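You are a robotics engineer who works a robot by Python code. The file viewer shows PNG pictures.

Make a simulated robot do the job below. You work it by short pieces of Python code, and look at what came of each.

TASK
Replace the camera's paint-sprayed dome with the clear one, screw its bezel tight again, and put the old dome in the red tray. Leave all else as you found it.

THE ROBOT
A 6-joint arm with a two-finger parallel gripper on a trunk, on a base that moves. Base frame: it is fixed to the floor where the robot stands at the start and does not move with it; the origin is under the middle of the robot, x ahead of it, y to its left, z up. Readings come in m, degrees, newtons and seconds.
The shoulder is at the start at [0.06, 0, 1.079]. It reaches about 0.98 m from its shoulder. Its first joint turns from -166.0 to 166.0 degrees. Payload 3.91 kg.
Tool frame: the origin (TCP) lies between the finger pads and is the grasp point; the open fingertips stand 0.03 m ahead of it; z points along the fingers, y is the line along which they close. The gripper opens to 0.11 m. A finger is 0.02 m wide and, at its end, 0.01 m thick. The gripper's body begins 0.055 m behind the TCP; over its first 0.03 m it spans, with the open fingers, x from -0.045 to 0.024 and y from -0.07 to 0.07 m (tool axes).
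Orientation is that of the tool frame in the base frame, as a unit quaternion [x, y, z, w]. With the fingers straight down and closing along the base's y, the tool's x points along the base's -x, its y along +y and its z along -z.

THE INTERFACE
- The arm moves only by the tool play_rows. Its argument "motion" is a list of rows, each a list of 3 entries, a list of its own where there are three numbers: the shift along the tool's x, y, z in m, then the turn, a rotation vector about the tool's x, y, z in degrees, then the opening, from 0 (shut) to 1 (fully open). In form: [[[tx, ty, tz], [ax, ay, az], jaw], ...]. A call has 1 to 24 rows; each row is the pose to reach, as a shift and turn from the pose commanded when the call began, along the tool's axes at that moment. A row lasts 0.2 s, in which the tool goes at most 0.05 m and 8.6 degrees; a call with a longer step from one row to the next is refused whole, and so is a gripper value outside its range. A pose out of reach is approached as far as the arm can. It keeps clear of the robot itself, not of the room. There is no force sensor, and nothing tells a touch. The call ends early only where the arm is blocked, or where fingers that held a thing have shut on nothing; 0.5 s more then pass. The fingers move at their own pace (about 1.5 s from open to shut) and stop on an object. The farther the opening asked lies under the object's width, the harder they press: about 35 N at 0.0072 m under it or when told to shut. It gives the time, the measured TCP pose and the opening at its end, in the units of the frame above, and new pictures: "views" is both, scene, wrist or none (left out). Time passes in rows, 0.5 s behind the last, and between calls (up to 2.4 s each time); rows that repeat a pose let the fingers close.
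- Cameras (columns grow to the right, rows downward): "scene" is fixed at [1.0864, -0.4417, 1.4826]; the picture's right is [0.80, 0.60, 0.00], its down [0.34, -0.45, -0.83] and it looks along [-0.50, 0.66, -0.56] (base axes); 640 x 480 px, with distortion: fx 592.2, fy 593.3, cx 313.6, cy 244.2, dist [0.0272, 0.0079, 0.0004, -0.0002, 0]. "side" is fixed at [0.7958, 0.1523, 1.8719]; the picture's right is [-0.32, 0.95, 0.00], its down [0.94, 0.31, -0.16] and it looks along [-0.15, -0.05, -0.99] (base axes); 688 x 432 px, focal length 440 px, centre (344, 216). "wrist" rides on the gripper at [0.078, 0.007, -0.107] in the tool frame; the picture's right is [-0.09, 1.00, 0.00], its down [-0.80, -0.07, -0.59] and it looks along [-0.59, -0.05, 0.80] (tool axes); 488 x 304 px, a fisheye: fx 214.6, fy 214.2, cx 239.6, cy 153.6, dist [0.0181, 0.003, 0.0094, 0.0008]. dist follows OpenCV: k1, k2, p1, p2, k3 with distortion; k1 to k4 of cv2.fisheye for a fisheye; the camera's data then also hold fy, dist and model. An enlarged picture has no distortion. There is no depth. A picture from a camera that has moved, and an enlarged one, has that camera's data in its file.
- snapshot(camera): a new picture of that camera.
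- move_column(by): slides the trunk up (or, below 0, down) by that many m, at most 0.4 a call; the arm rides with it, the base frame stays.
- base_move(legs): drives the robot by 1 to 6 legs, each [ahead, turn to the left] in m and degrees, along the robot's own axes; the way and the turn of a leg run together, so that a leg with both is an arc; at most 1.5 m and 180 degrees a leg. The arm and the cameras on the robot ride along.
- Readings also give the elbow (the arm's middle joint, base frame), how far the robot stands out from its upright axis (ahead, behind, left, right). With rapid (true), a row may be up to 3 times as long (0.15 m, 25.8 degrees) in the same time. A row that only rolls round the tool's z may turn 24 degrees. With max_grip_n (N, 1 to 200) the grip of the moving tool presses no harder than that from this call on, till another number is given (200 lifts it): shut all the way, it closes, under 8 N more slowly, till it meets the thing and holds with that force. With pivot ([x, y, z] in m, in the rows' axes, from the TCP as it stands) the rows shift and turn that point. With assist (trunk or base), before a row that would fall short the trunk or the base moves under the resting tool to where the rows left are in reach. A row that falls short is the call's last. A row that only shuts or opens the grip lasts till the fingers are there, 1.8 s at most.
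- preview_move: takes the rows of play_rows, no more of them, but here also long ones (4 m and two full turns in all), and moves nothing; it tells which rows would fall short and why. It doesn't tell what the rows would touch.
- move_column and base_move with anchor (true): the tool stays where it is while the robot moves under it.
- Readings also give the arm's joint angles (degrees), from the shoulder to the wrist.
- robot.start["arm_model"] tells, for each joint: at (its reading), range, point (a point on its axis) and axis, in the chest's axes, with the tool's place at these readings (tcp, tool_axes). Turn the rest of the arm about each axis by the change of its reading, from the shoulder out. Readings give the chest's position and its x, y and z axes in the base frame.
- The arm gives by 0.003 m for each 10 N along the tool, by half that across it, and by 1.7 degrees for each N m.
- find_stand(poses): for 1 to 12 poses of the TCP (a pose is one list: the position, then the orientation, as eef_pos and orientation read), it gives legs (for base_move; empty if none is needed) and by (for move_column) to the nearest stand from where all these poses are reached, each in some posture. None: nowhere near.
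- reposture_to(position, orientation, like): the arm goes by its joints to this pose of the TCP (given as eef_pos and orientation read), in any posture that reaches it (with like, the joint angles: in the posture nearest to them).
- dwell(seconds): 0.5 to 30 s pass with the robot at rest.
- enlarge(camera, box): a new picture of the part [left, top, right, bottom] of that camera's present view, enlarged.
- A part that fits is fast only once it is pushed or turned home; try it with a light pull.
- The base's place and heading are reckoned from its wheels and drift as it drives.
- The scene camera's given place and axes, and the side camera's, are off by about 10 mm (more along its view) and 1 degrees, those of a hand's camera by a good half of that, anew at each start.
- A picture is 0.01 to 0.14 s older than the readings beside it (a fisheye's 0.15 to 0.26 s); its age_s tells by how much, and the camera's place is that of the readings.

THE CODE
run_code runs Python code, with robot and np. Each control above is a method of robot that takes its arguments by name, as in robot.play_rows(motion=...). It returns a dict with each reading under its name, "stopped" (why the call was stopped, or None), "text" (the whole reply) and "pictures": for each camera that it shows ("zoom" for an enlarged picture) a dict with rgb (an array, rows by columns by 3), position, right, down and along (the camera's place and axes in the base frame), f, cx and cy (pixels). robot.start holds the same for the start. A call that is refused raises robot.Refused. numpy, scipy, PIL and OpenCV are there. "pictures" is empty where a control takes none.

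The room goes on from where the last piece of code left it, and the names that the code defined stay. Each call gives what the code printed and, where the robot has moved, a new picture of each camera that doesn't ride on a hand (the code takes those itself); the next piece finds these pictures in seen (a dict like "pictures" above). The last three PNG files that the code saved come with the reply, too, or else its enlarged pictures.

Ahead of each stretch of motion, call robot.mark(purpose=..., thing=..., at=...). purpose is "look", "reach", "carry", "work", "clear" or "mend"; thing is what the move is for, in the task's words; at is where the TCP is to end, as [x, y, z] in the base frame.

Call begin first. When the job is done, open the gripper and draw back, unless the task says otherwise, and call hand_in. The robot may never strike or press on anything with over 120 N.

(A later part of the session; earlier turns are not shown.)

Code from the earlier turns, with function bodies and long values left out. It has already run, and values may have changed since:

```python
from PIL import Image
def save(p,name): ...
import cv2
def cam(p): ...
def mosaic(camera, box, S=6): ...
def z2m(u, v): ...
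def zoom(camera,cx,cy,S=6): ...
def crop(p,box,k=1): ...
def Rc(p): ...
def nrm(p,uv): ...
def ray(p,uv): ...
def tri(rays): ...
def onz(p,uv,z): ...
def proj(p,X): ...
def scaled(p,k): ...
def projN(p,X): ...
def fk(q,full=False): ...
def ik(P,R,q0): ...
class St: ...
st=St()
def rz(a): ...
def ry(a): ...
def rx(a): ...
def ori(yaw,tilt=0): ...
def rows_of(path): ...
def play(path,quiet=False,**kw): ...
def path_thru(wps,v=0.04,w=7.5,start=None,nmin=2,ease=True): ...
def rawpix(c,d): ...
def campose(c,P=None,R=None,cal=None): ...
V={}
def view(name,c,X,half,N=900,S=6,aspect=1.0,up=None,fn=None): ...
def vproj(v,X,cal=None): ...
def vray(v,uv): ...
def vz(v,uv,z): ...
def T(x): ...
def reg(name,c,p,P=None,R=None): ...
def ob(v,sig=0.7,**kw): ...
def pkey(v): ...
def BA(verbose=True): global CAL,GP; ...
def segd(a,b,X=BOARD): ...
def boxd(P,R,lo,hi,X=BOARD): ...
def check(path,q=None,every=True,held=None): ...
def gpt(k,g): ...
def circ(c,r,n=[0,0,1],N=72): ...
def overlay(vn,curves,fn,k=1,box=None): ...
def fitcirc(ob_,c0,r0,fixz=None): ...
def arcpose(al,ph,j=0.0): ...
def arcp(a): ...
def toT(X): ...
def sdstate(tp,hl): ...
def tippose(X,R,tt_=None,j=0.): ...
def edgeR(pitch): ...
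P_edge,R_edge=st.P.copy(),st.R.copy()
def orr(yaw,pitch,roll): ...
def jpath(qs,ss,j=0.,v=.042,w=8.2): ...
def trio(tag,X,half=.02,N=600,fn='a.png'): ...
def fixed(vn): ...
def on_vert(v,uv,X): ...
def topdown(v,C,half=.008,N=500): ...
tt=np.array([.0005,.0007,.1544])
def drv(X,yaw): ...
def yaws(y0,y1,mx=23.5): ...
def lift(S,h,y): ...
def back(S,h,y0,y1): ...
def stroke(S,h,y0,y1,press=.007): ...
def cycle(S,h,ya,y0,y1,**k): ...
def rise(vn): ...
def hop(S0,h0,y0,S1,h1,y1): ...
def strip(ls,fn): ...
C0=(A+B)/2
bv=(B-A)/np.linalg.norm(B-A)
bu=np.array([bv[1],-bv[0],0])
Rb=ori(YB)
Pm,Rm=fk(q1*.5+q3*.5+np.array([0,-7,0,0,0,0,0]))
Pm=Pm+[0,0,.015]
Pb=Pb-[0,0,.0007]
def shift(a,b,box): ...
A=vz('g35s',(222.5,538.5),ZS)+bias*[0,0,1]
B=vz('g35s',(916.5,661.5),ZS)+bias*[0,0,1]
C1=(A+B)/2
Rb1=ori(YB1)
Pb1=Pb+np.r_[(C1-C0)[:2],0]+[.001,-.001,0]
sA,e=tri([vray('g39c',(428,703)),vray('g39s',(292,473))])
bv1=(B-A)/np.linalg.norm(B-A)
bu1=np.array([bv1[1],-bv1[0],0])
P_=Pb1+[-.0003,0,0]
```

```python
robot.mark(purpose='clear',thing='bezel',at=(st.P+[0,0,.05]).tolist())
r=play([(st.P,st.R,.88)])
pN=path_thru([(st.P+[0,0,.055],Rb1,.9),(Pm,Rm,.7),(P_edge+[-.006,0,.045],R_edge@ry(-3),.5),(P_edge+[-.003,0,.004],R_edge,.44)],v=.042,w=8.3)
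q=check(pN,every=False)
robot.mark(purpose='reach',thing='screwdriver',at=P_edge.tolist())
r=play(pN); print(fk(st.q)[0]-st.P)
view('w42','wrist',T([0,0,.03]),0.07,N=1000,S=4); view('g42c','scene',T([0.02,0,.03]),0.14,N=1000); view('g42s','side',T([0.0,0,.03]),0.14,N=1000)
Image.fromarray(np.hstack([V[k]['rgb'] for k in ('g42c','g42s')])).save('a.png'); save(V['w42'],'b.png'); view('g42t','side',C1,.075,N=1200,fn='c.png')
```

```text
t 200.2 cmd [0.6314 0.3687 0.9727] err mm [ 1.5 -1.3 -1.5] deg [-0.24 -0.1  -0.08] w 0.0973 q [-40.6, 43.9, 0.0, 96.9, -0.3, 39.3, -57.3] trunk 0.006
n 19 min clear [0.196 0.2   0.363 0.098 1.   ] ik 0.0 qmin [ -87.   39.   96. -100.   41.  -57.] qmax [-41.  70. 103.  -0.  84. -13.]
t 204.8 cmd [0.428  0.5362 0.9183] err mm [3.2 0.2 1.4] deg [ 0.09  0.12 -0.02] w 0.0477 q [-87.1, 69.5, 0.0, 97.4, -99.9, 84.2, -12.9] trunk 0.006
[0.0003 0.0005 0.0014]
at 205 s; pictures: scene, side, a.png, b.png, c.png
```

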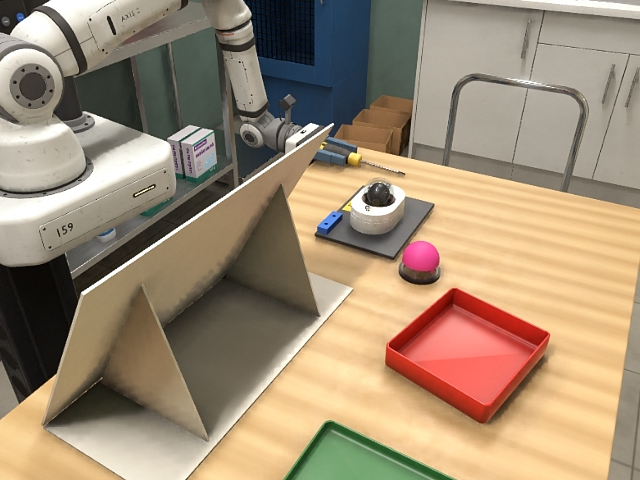

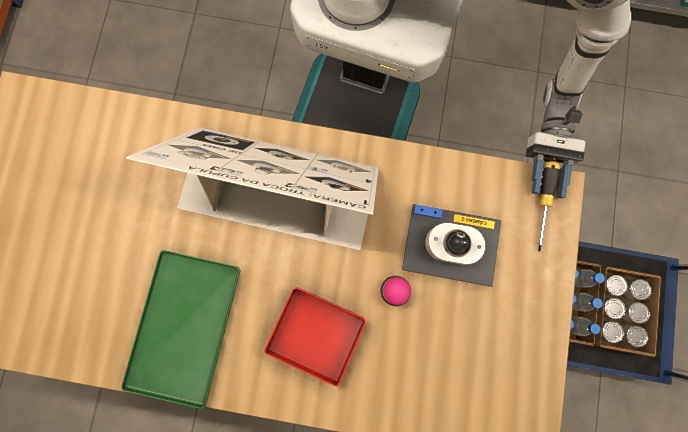

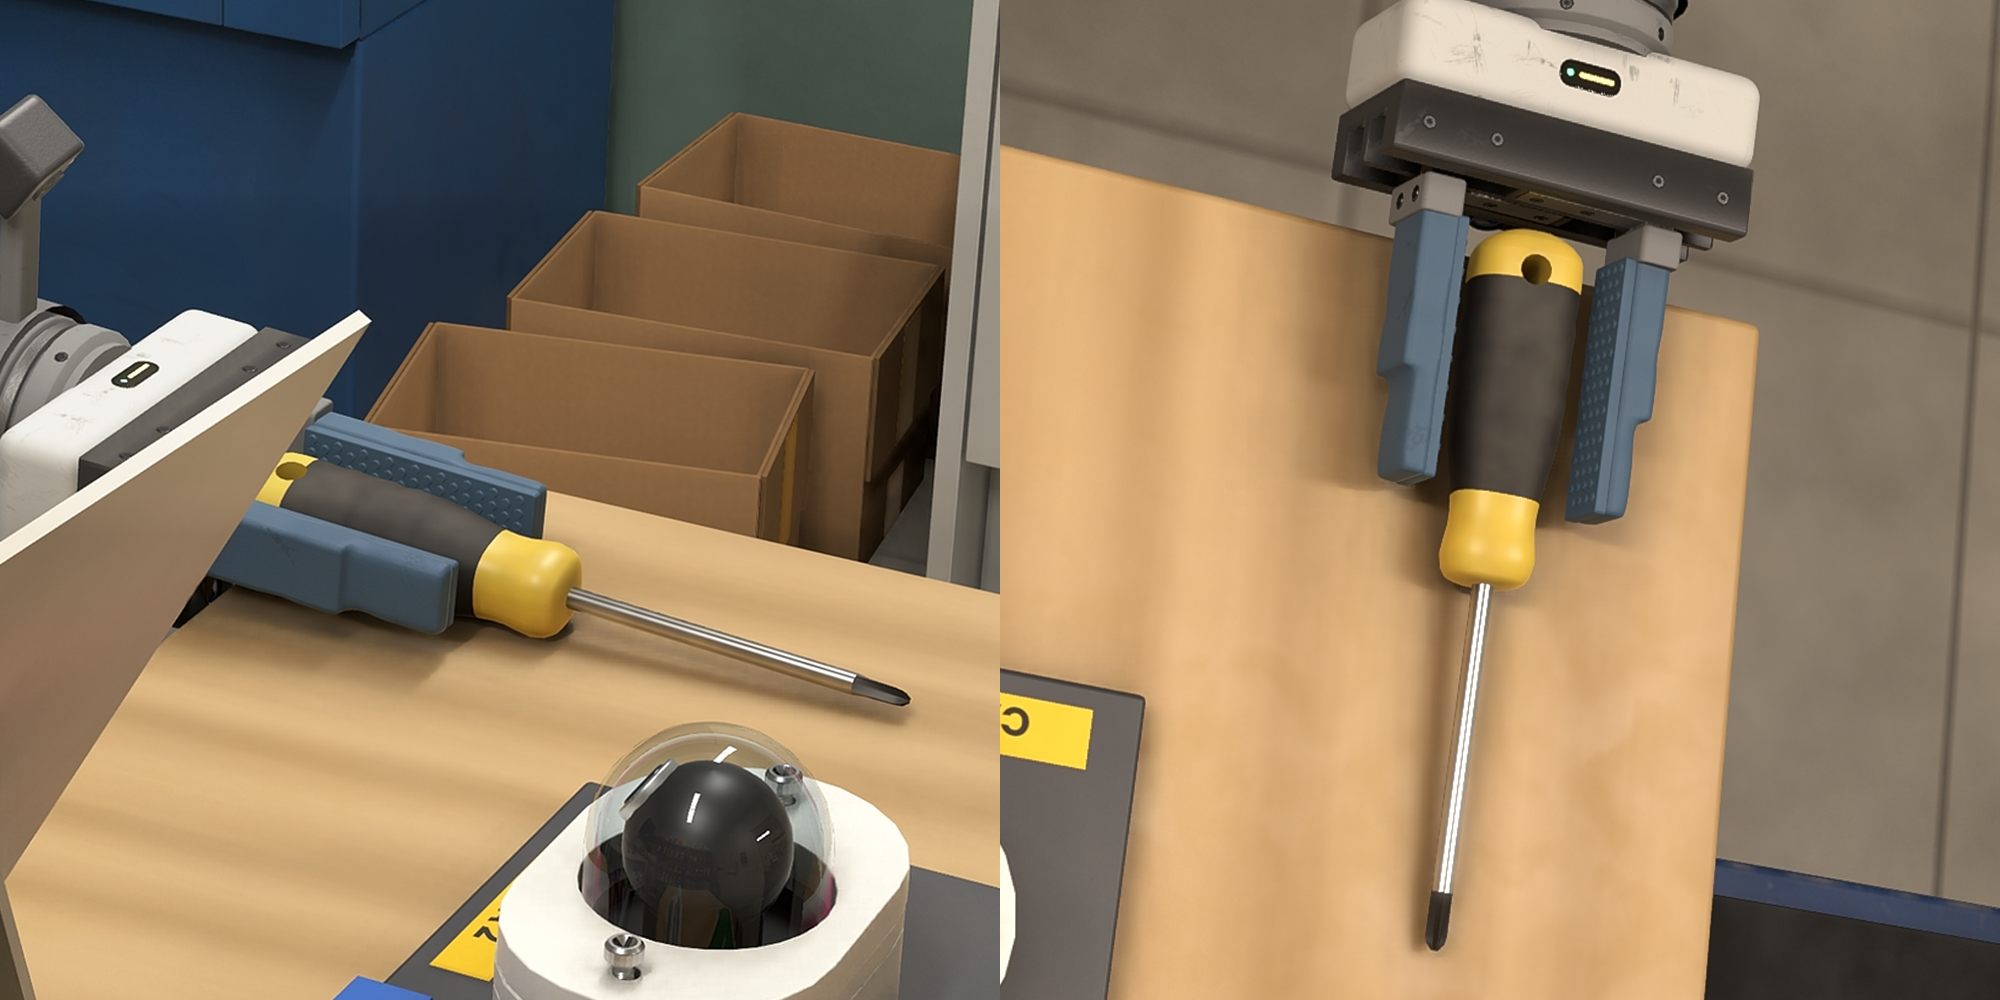

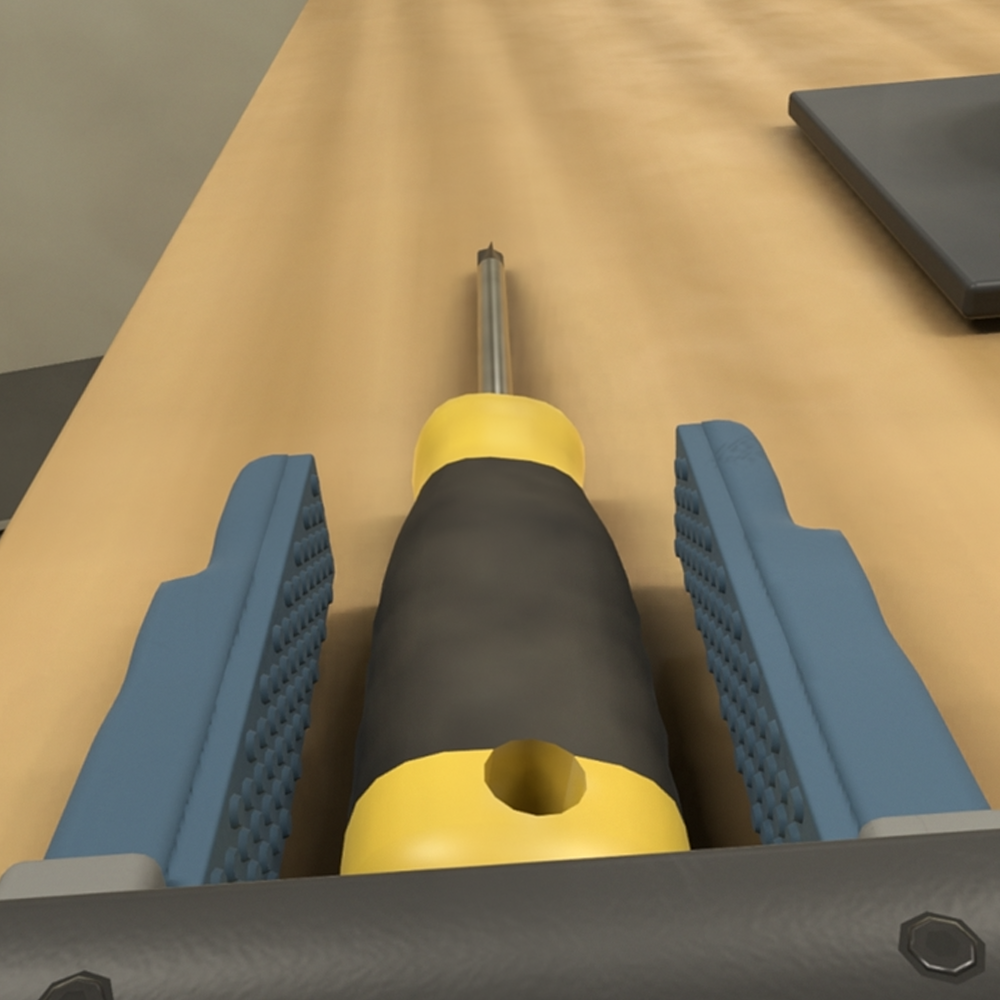

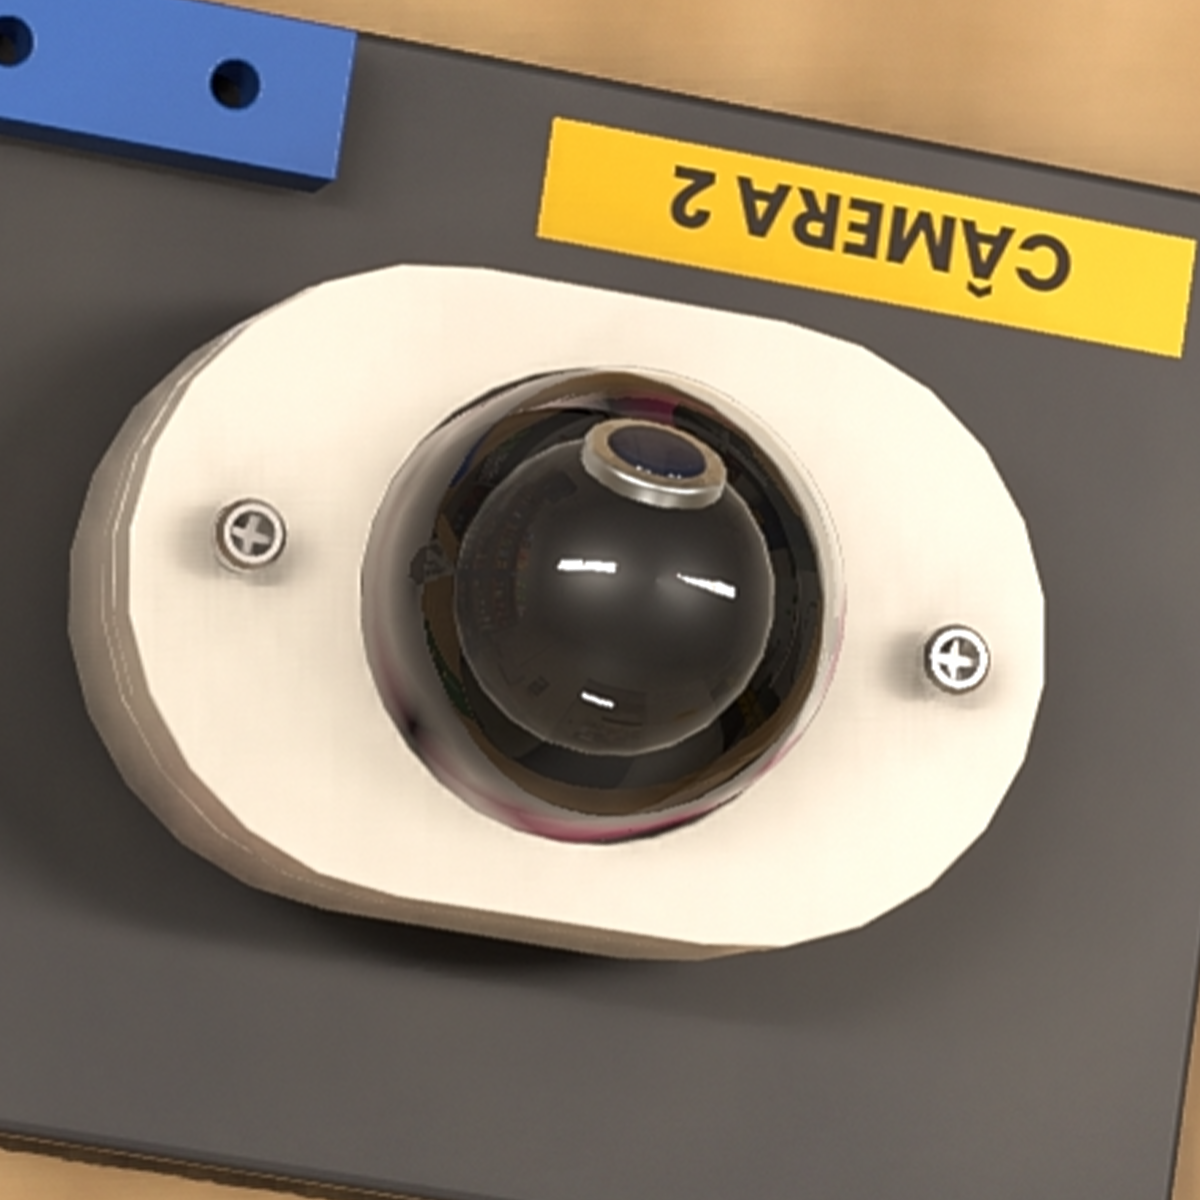

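```python
Pe=P_edge+[0,0,-.0003]
r=play([(Pe,R_edge,.38),(Pe,R_edge,0.)],max_grip_n=200); print(fk(st.q)[0]-st.P)
view('w43','wrist',T([0,0,.03]),0.07,N=1000,S=4,fn='b.png')
print(shift('w13','w43',(465,215,520,270)),shift('w13','w43',(470,705,605,810)))
assert abs(r['width']-.0327)<.0006
hA=hB=.0042
end=drv(B+[0,0,hB+.005],195)
pO=path_thru([(P_edge+[0,0,.04],R_edge@ry(-3),0.),([.47,.53,1.035],ori(190,-66),0.),([.56,.48,1.118],ori(193,-32),0.),(end[0]+[-.002,.003,.02],ori(195),0.),end],v=.04,w=8.3)
q=check(pO,every=False); print(np.array([P+R@tt for P,R,j in pO[-7:]])-B)
robot.mark(purpose='carry',thing='screwdriver',at=end[0].tolist())
r=play(pO); print(fk(st.q)[0]-st.P)
trio('t44',B+[0,0,.004],half=.016)
```

```text
t 205.4 cmd [0.431  0.5362 0.914 ] err mm [2.2 0.6 1.9] deg [0.09 0.12 0.15] w 0.0329 q [-86.8, 70.0, 0.0, 97.1, -100.2, 84.2, -12.7] trunk 0.006
[-0.     -0.0001  0.002 ]
(-6, 5, 0.99) (4, 2, 0.99)
n 14 min clear [0.289 0.25  0.407 0.166 1.   ] ik 0.0 qmin [ -87.   28.   87. -100.   34. -151.] qmax [-44.  68. 110.   0.  83. -13.]
[[ 0.0156  0.0903  0.0337]
 [ 0.016   0.0724  0.031 ]
 [ 0.0155  0.0503  0.0295]
 [ 0.012   0.0276  0.0292]
 [ 0.0031  0.0085  0.0294]
 [-0.001   0.0008  0.0191]
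 [-0.0004 -0.0002  0.0094]]
t 208.7 cmd [0.6232 0.4149 1.1185] err mm [ 1.6 -1.6 -0.4] deg [-0.03  0.23 -0.3 ] w 0.0329 q [-44.3, 34.5, 0.0, 87.4, 0.3, 58.2, -150.7] trunk 0.006
[-0.0005 -0.0013  0.0003]
at 209 s; pictures: scene, side, b.png, a.png
```

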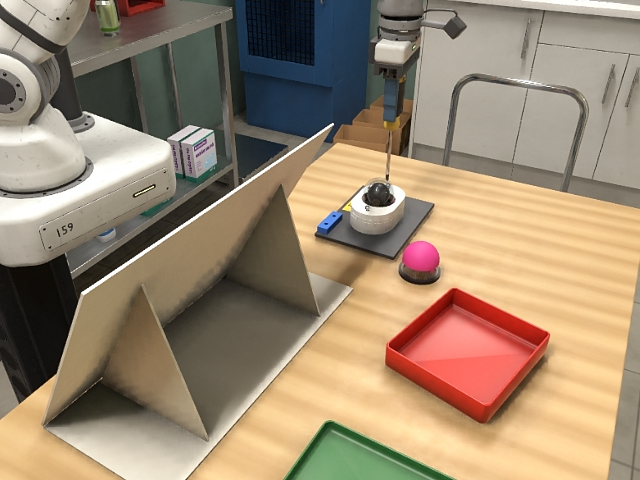

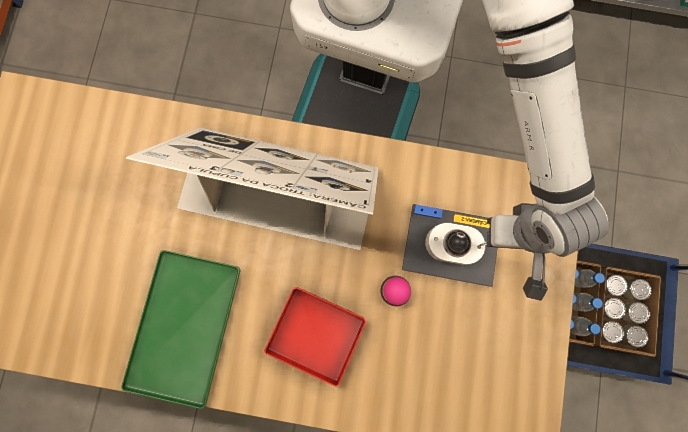

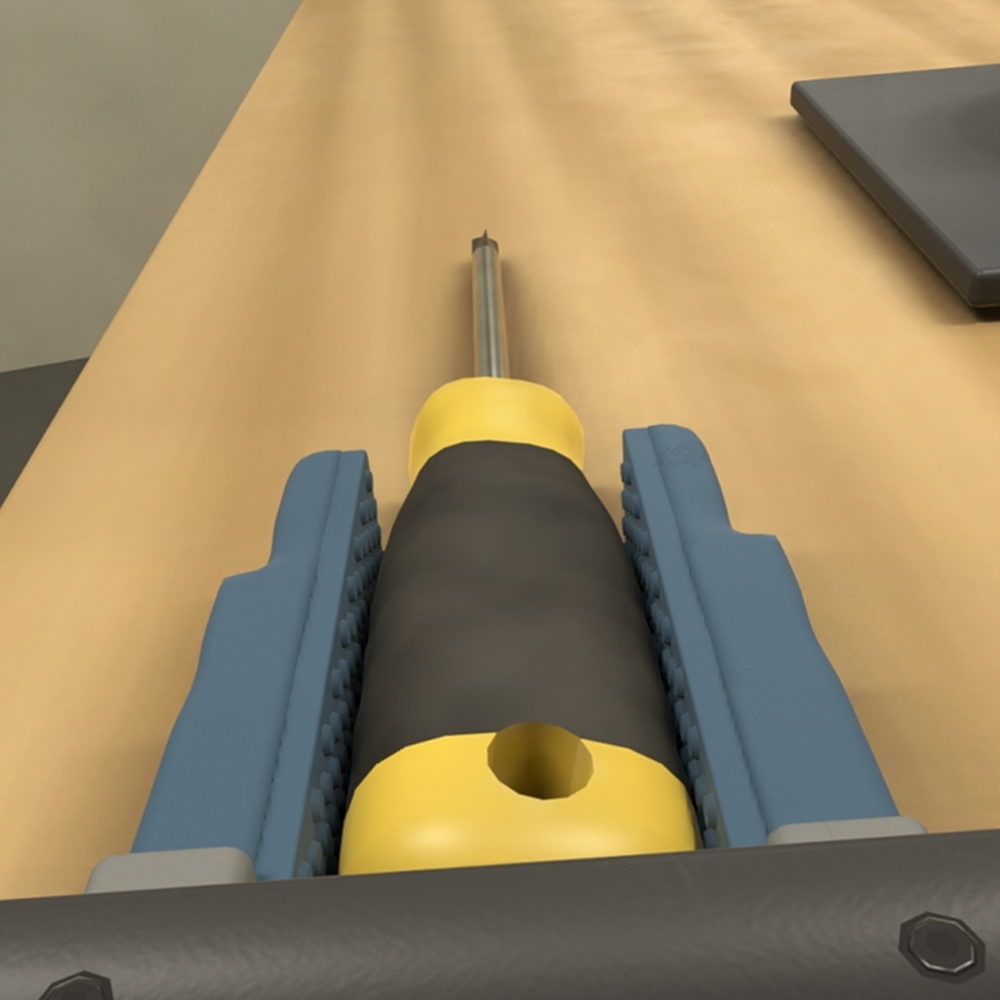

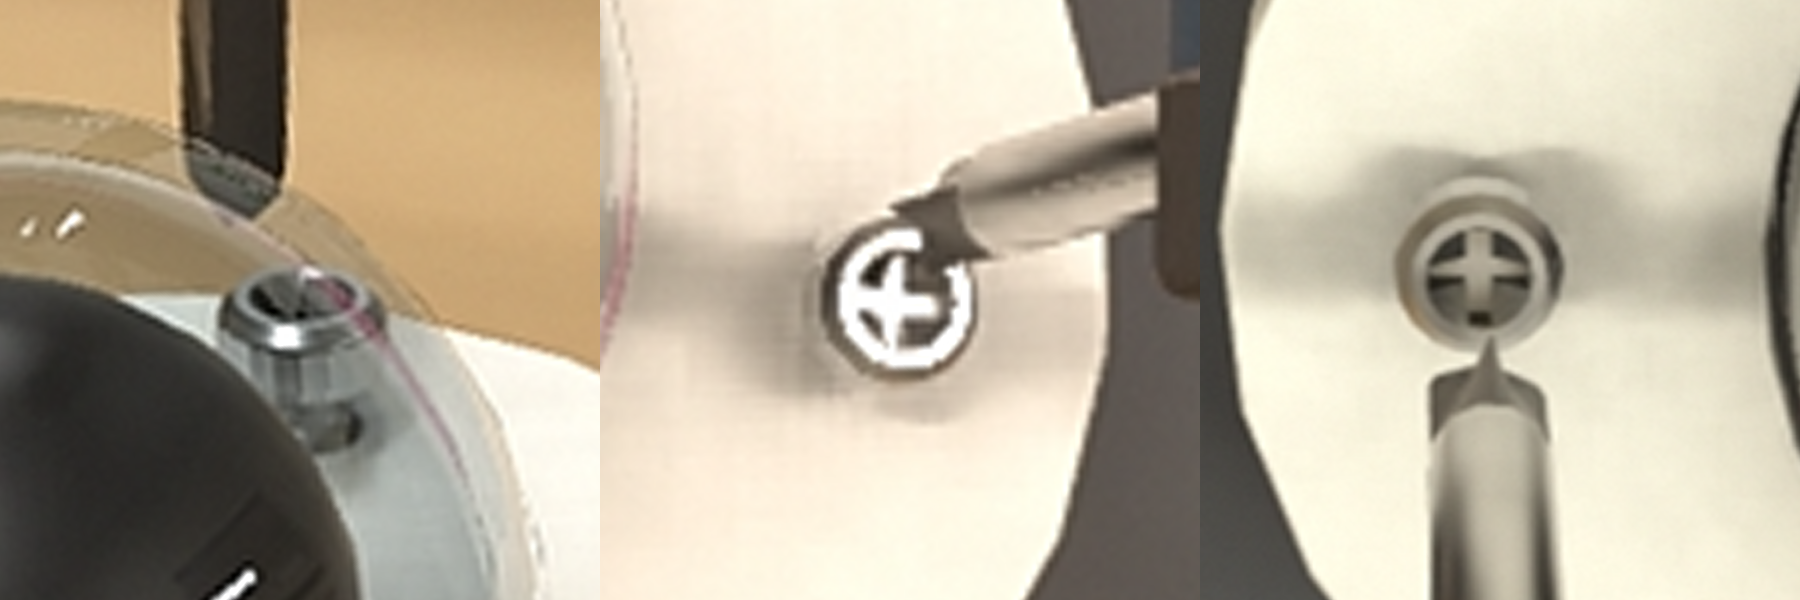

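```python
view('w44','wrist',T([0,0,.03]),0.07,N=1000,S=4)
s_=shift('w27','w44',(478,243,503,300)); print(s_,shift('w13','w44',(470,705,605,810)),shift('w43','w44',(470,705,605,810)))
def toolray(vn,uv,z):
    v=V[vn]; o,d=vray(v,uv); o=v['R'].T@(o-v['P']); d=v['R'].T@d; return o+d*(z-o[2])/d[2]
old=toolray('t24_1wr',(298,377),.138); new=toolray('t44wr',(291,405),.138); print(old,new,new-old, toolray('t23wr',(299,372),.138))
blk,e=tri([vray('t44sc',(235,0)),vray('t44wr',(291,405+57))]); print(blk-B,e)
scr,e=tri([vray('t44sc',(303,296)),vray('t44si',(305,298))]); print(scr-B,e)
print(vz('t44wr',(280,276),scr[2])-scr)
```

```text
(-2, 7, 0.98) (2, 1, 0.93) (-2, -1, 0.94)
[0.0034 0.0004 0.138 ] [ 0.0021 -0.0001  0.138 ] [-0.0013 -0.0005  0.    ] [0.0033 0.0005 0.138 ]
[-0.0037  0.      0.021 ] [0.0002, 0.0002]
[-0.0001  0.0003  0.0041] [0.0001, 0.0001]
[0.0012 0.001  0.    ]
at 209 s; pictures: 849_zoom.png, 850_zoom.png, 851_zoom.png
```

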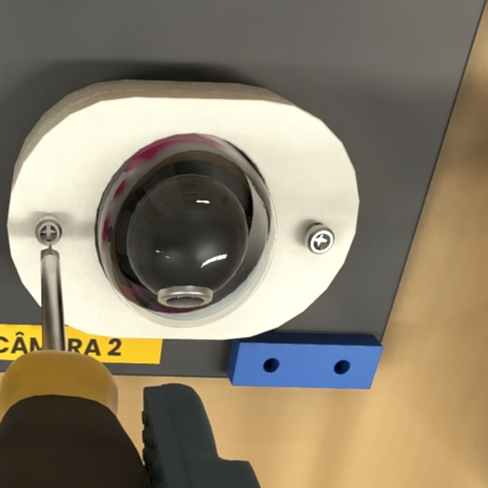

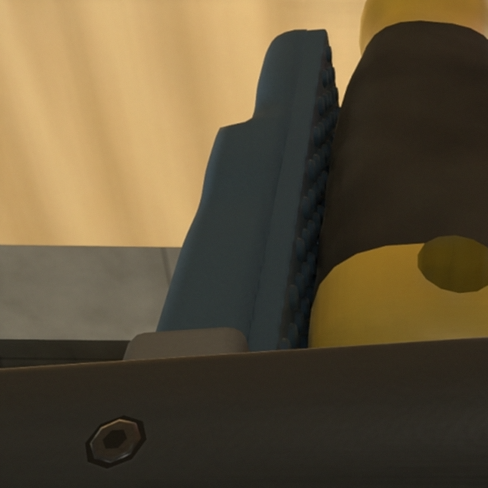

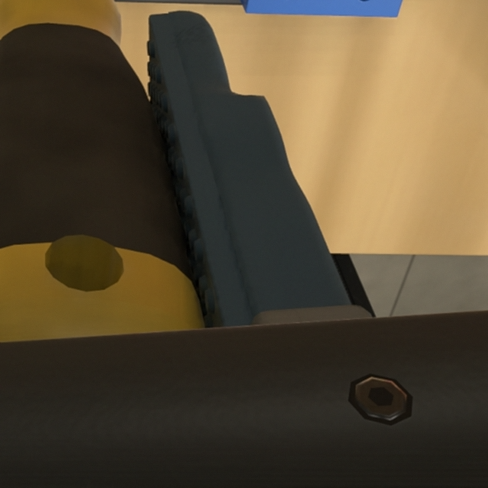

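```python
tt=np.array([-.001,.0002,.1544]); off=np.array([-.0008,-.0008,0])
robot.mark(purpose='reach',thing='bezel screw',at=drv(B+[0,0,hB],193)[0].tolist())
r=play([drv(B+[0,0,hB+.003],194),drv(B+[0,0,hB+.0008],193),drv(B+[0,0,hB-.0002],193)]); print(fk(st.q)[0]-st.P)
trio('t45',B+[0,0,.004],half=.016)
```

```text
t 209.7 cmd [0.626  0.4158 1.1131] err mm [ 3.  -0.3  0.2] deg [-0.03  0.23 -0.26] w 0.0329 q [-44.2, 35.4, 0.0, 86.8, 0.3, 58.0, -148.8] trunk 0.006
[ 0.     -0.0004 -0.0001]
at 210 s; pictures: scene, side, a.png
```

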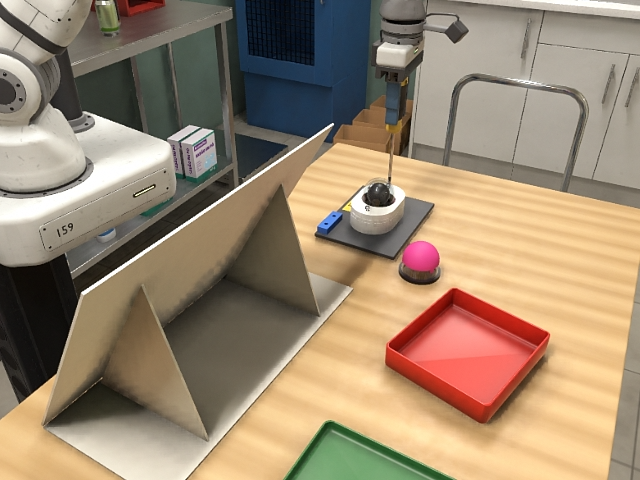

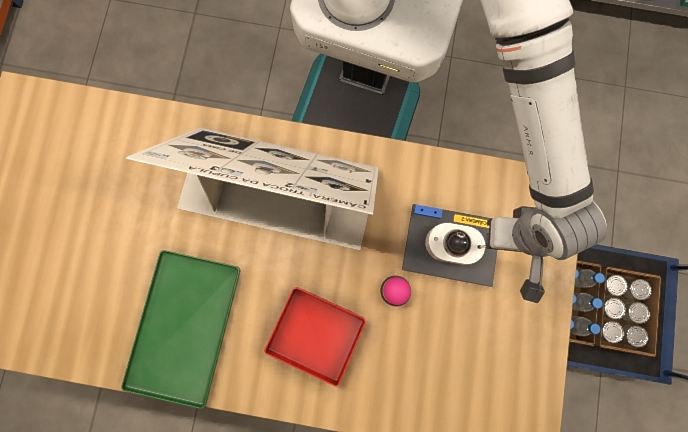

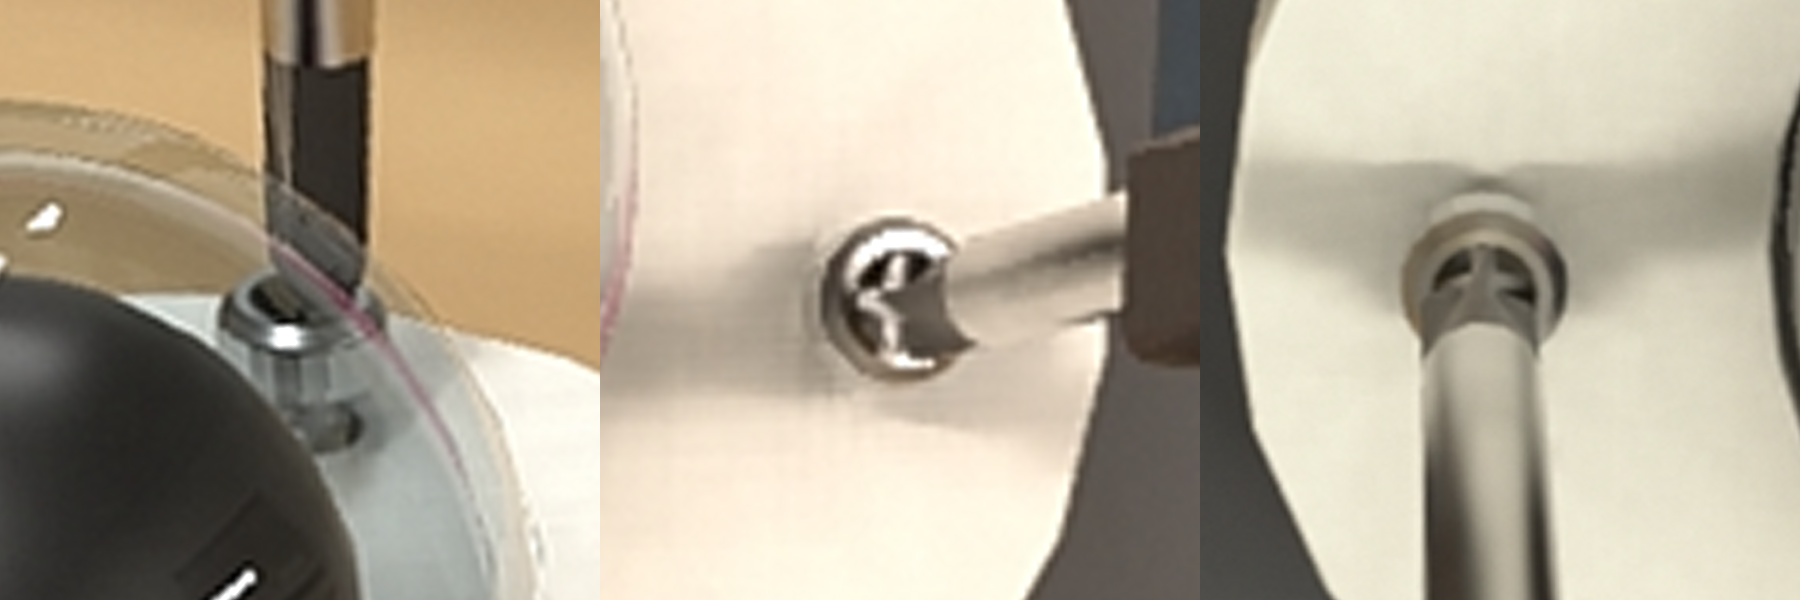

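```python
off=np.array([0,-.0002,-.0001])
robot.mark(purpose='work',thing='bezel screw',at=drv(B+[0,0,hB],-81)[0].tolist())
pa=[drv(B+[0,0,hB-.003],193),drv(B+[0,0,hB-.006],193)]+[drv(B+[0,0,hB-.0065+.0008*(y-193)/360],y) for y in [188,180,168]+list(yaws(168,-83,22))]
r=play(pa+lift(B,hB-.0006,-83)); hB-=.0006
trio('t46',B+[0,0,.004],half=.016)
```

```text
t 214.1 cmd [0.624  0.4157 1.1158] err mm [ 1.3 -0.1 -0.2] deg [-0.1   0.24 -0.03] w 0.0329 q [-44.4, 35.1, 0.0, 86.8, 0.2, 58.3, 127.1] trunk 0.006
at 214 s; pictures: scene, side, a.png
```

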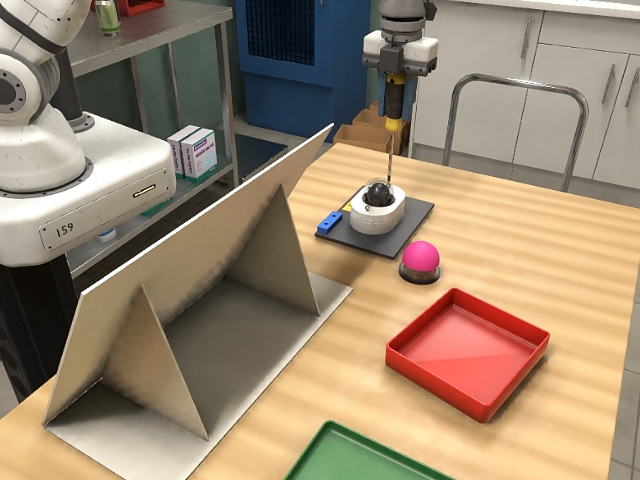

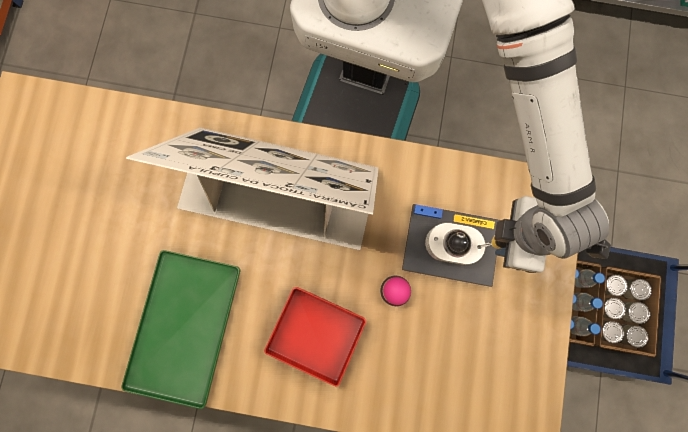

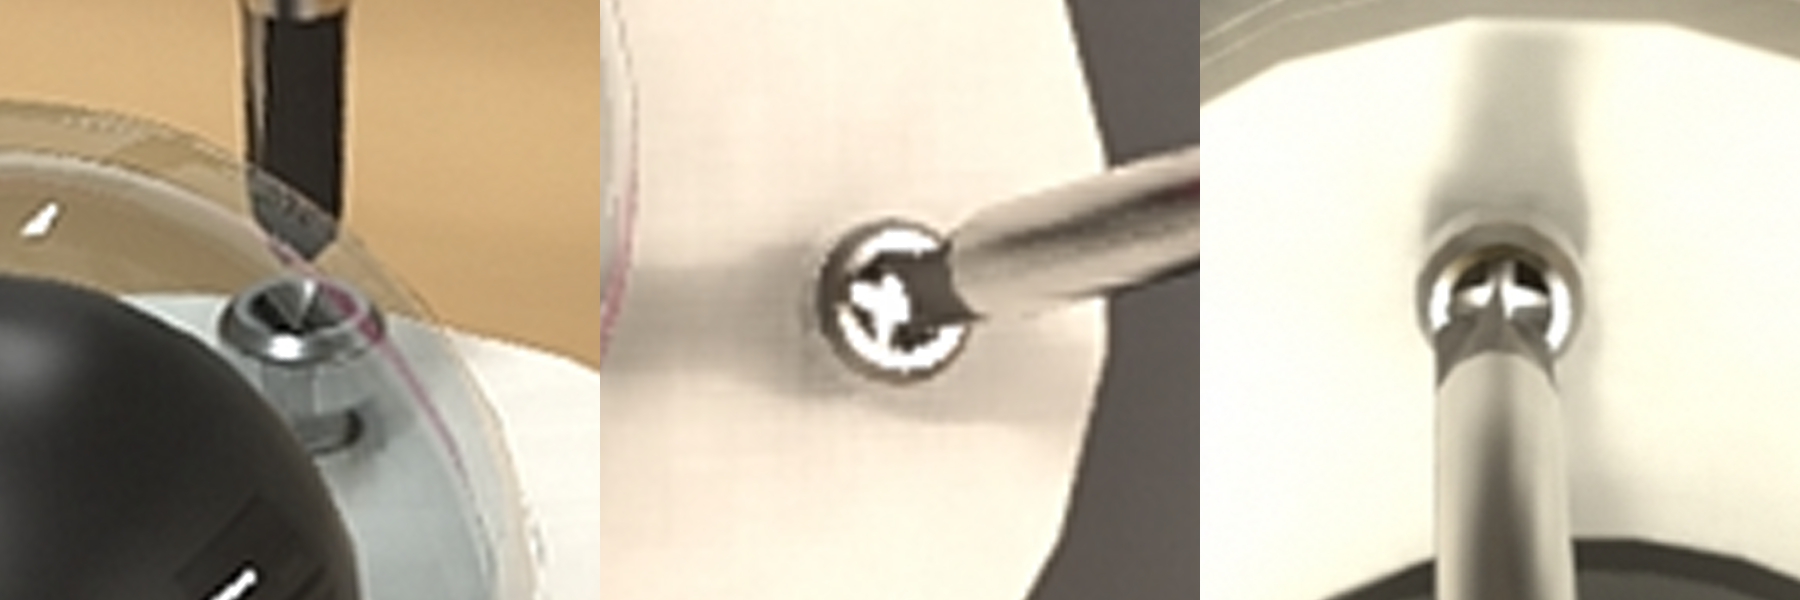

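```python
print(vproj('t46sc',B),vproj('t46sc',B+[0,0,.0006]))
def shiftv(a,b,box,m=25):
    l,t,r_,bb=box; m_=cv2.matchTemplate(V[b]['rgb'][t-m:bb+m,l-m:r_+m],V[a]['rgb'][t:bb,l:r_],cv2.TM_CCOEFF_NORMED); y,x=np.unravel_index(m_.argmax(),m_.shape)
    dy=0
    if 0<y<m_.shape[0]-1: a_,b_,c_=m_[y-1:y+2,x]; dy=(a_-c_)/(2*(a_-2*b_+c_))
    return int(x-m),round(float(y-m+dy),1),round(float(m_.max()),2)
print(shiftv('t44sc','t46sc',(240,315,340,360)))
prev='t46sc'; y0=326; ims=[V[prev]['rgb']]; imw=[V['t46wr']['rgb']]
for k in range(5):
    r=cycle(B,hB,-83,191,-83); hB-=.0006
    n='t47_%d'%k; ims.append(view(n,'scene',B+[0,0,.004],.016,N=600,up=[0,0,1])['rgb']); imw.append(view('x','wrist',B+[0,0,.004],.016,N=600)['rgb'])
    s_=shiftv(prev,n,(275,y0,360,y0+45)); print(k,r['t'],r['joint angles'][6],hB,s_); prev=n; y0+=int(round(s_[1]))
    if abs(s_[1]-9.9)>2.5: break
strip([ims,imw],'a.png')
```

```text
[300.     366.0553] [300.     356.1614]
(0, 11.2, 0.93)
0 220.7 127.5 0.003 (0, 10.4, 0.97)
1 227.3 127.3 0.0024000000000000002 (0, 10.3, 0.97)
2 234.1 127.1 0.0018000000000000004 (0, 9.7, 0.98)
3 240.9 127.3 0.0012000000000000005 (0, 9.7, 0.97)
4 247.7 127.4 0.0006000000000000006 (0, 9.9, 0.98)
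at 248 s; pictures: scene, side, a.png
```

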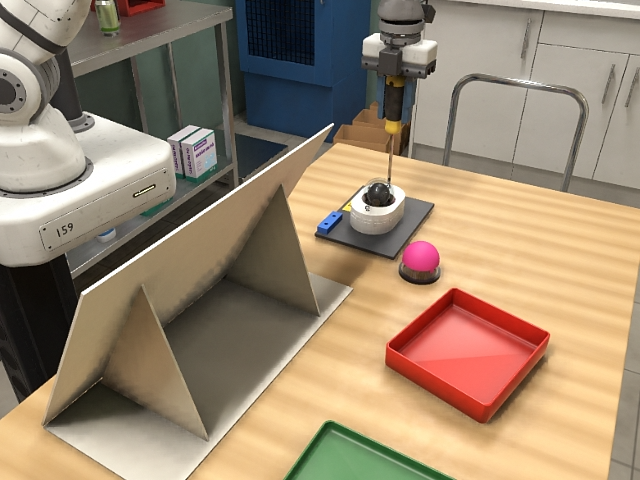

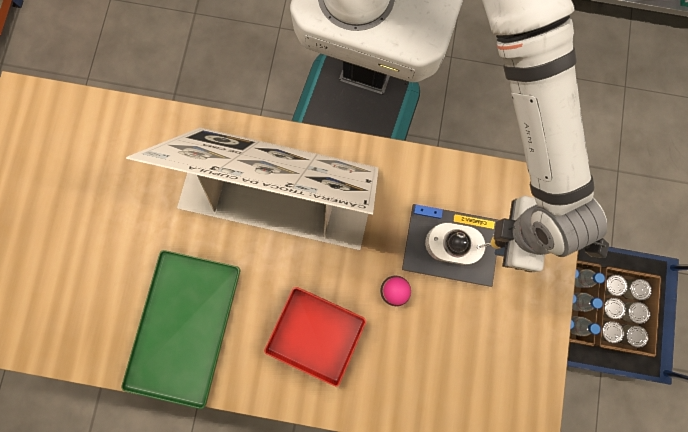

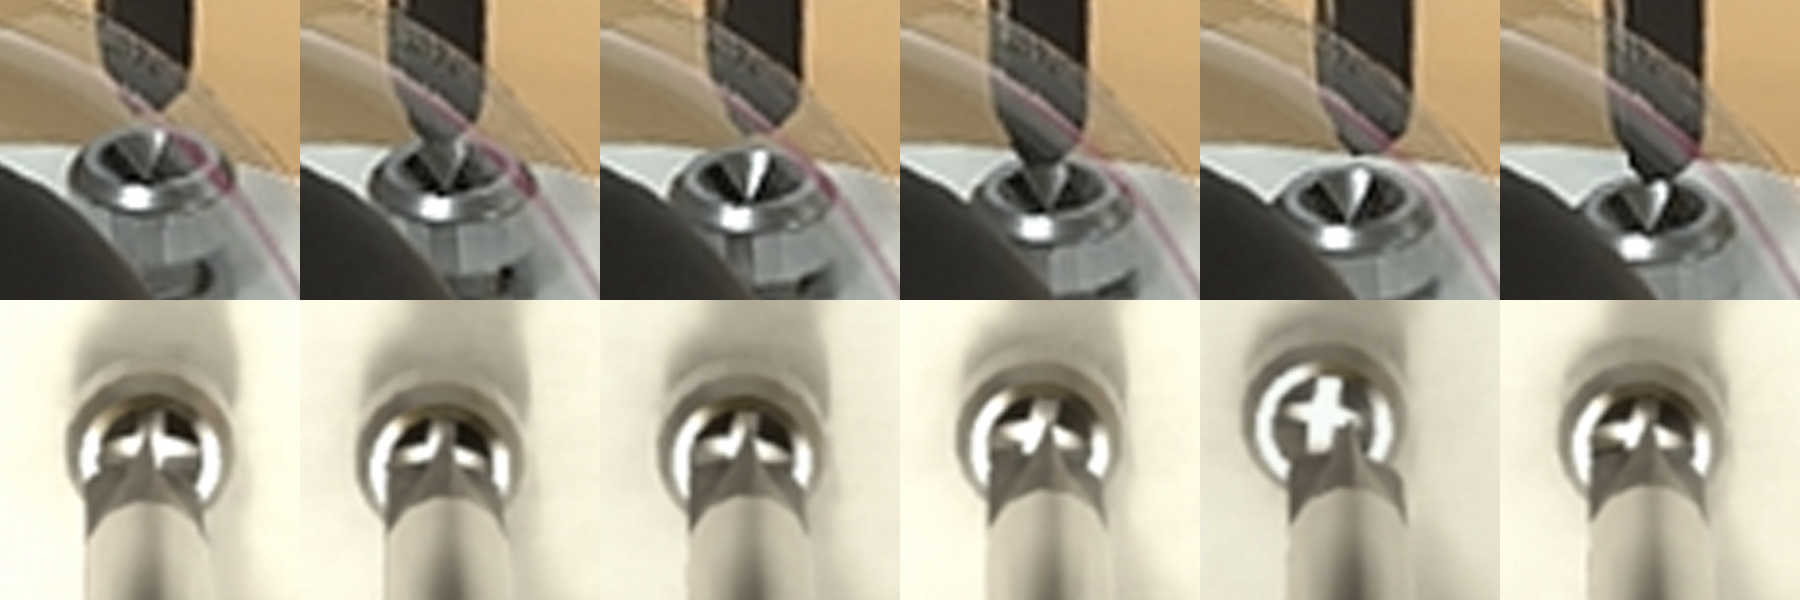

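```python
hB=.0004; off=np.array([.0003,.0003,0])
pa=hop(B,hB+.003,-83,A,hA+.005,193)+[drv(A+[0,0,hA+.003],193)]
robot.mark(purpose='reach',thing='bezel screw',at=pa[-1][0].tolist())
r=play(pa,rapid=True); print(fk(st.q)[0]-st.P)
trio('t48',A+[0,0,.004],half=.016)
```

```text
t 251.0 cmd [0.6376 0.3237 1.1163] err mm [ 1.5 -0.9 -0.1] deg [-0.01  0.11 -0.26] w 0.0327 q [-36.5, 28.7, 0.0, 97.9, 0.1, 53.4, -156.3] trunk 0.006
[0.0002 0.0005 0.0002]
at 251 s; pictures: scene, side, a.png
```

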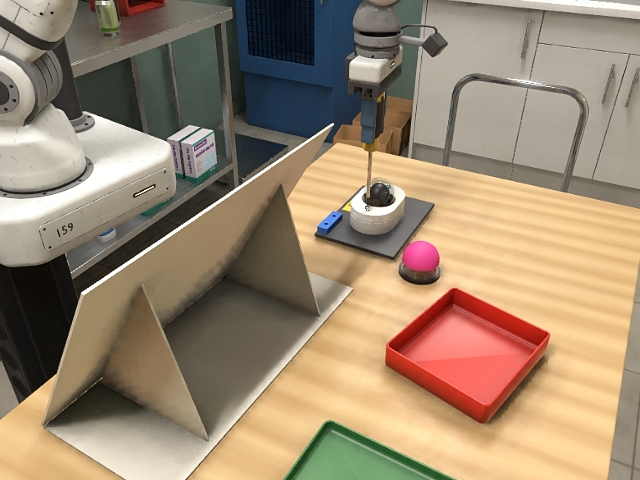

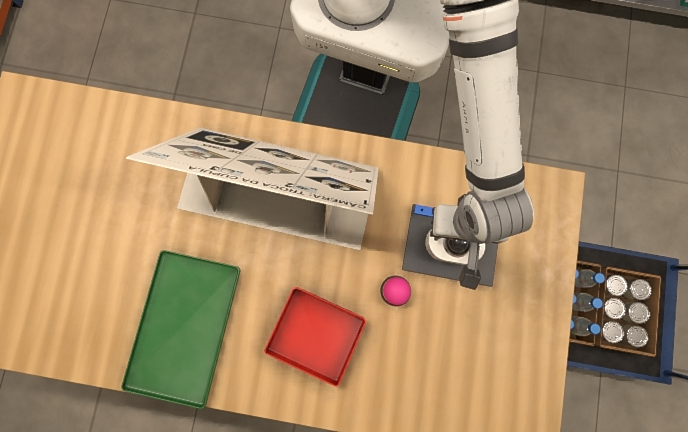

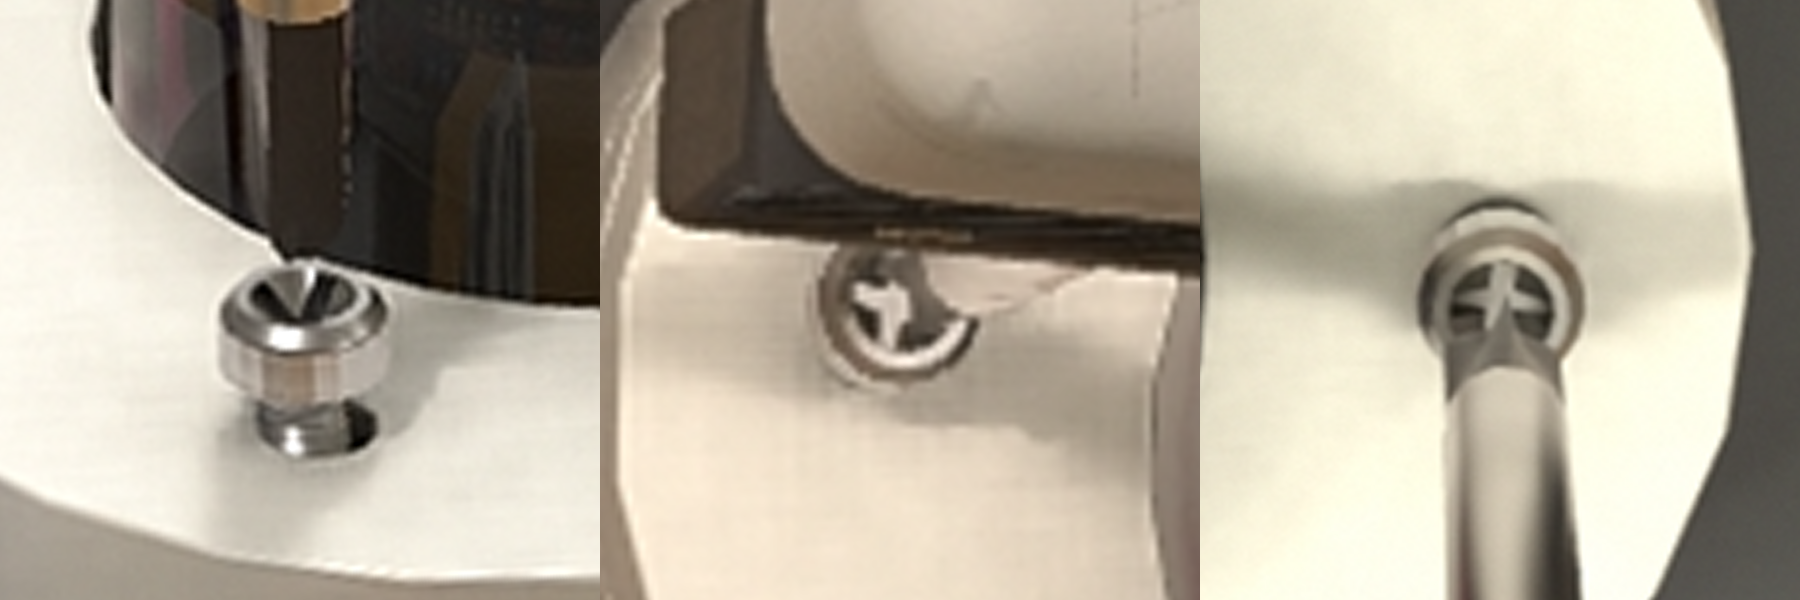

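```python
off=np.array([.0001,.0001,-.0001])
robot.mark(purpose='work',thing='bezel screw',at=drv(A+[0,0,hA],-83)[0].tolist())
pa=[drv(A+[0,0,hA],193),drv(A+[0,0,hA-.003],193),drv(A+[0,0,hA-.006],193)]+[drv(A+[0,0,hA-.0065+.0008*(y-193)/360],y) for y in [188,180,168]+list(yaws(168,-83,22))]
r=play(pa+lift(A,hA-.0006,-83)); hA-=.0006
trio('t49',A+[0,0,.004],half=.016); print(shiftv('t48sc','t49sc',(235,315,375,385)))
view('g49c','scene',C1+[0,0,-.005],.06,N=1200,up=[0,0,1],fn='b.png')
```

```text
t 255.5 cmd [0.6365 0.3245 1.1158] err mm [ 2.6 -0.7 -1.4] deg [-0.09  0.08 -0.19] w 0.0327 q [-36.7, 28.7, 0.0, 97.9, -0.1, 53.4, 119.8] trunk 0.006
(-1, 9.7, 0.96)
at 256 s; pictures: scene, side, a.png, b.png
```

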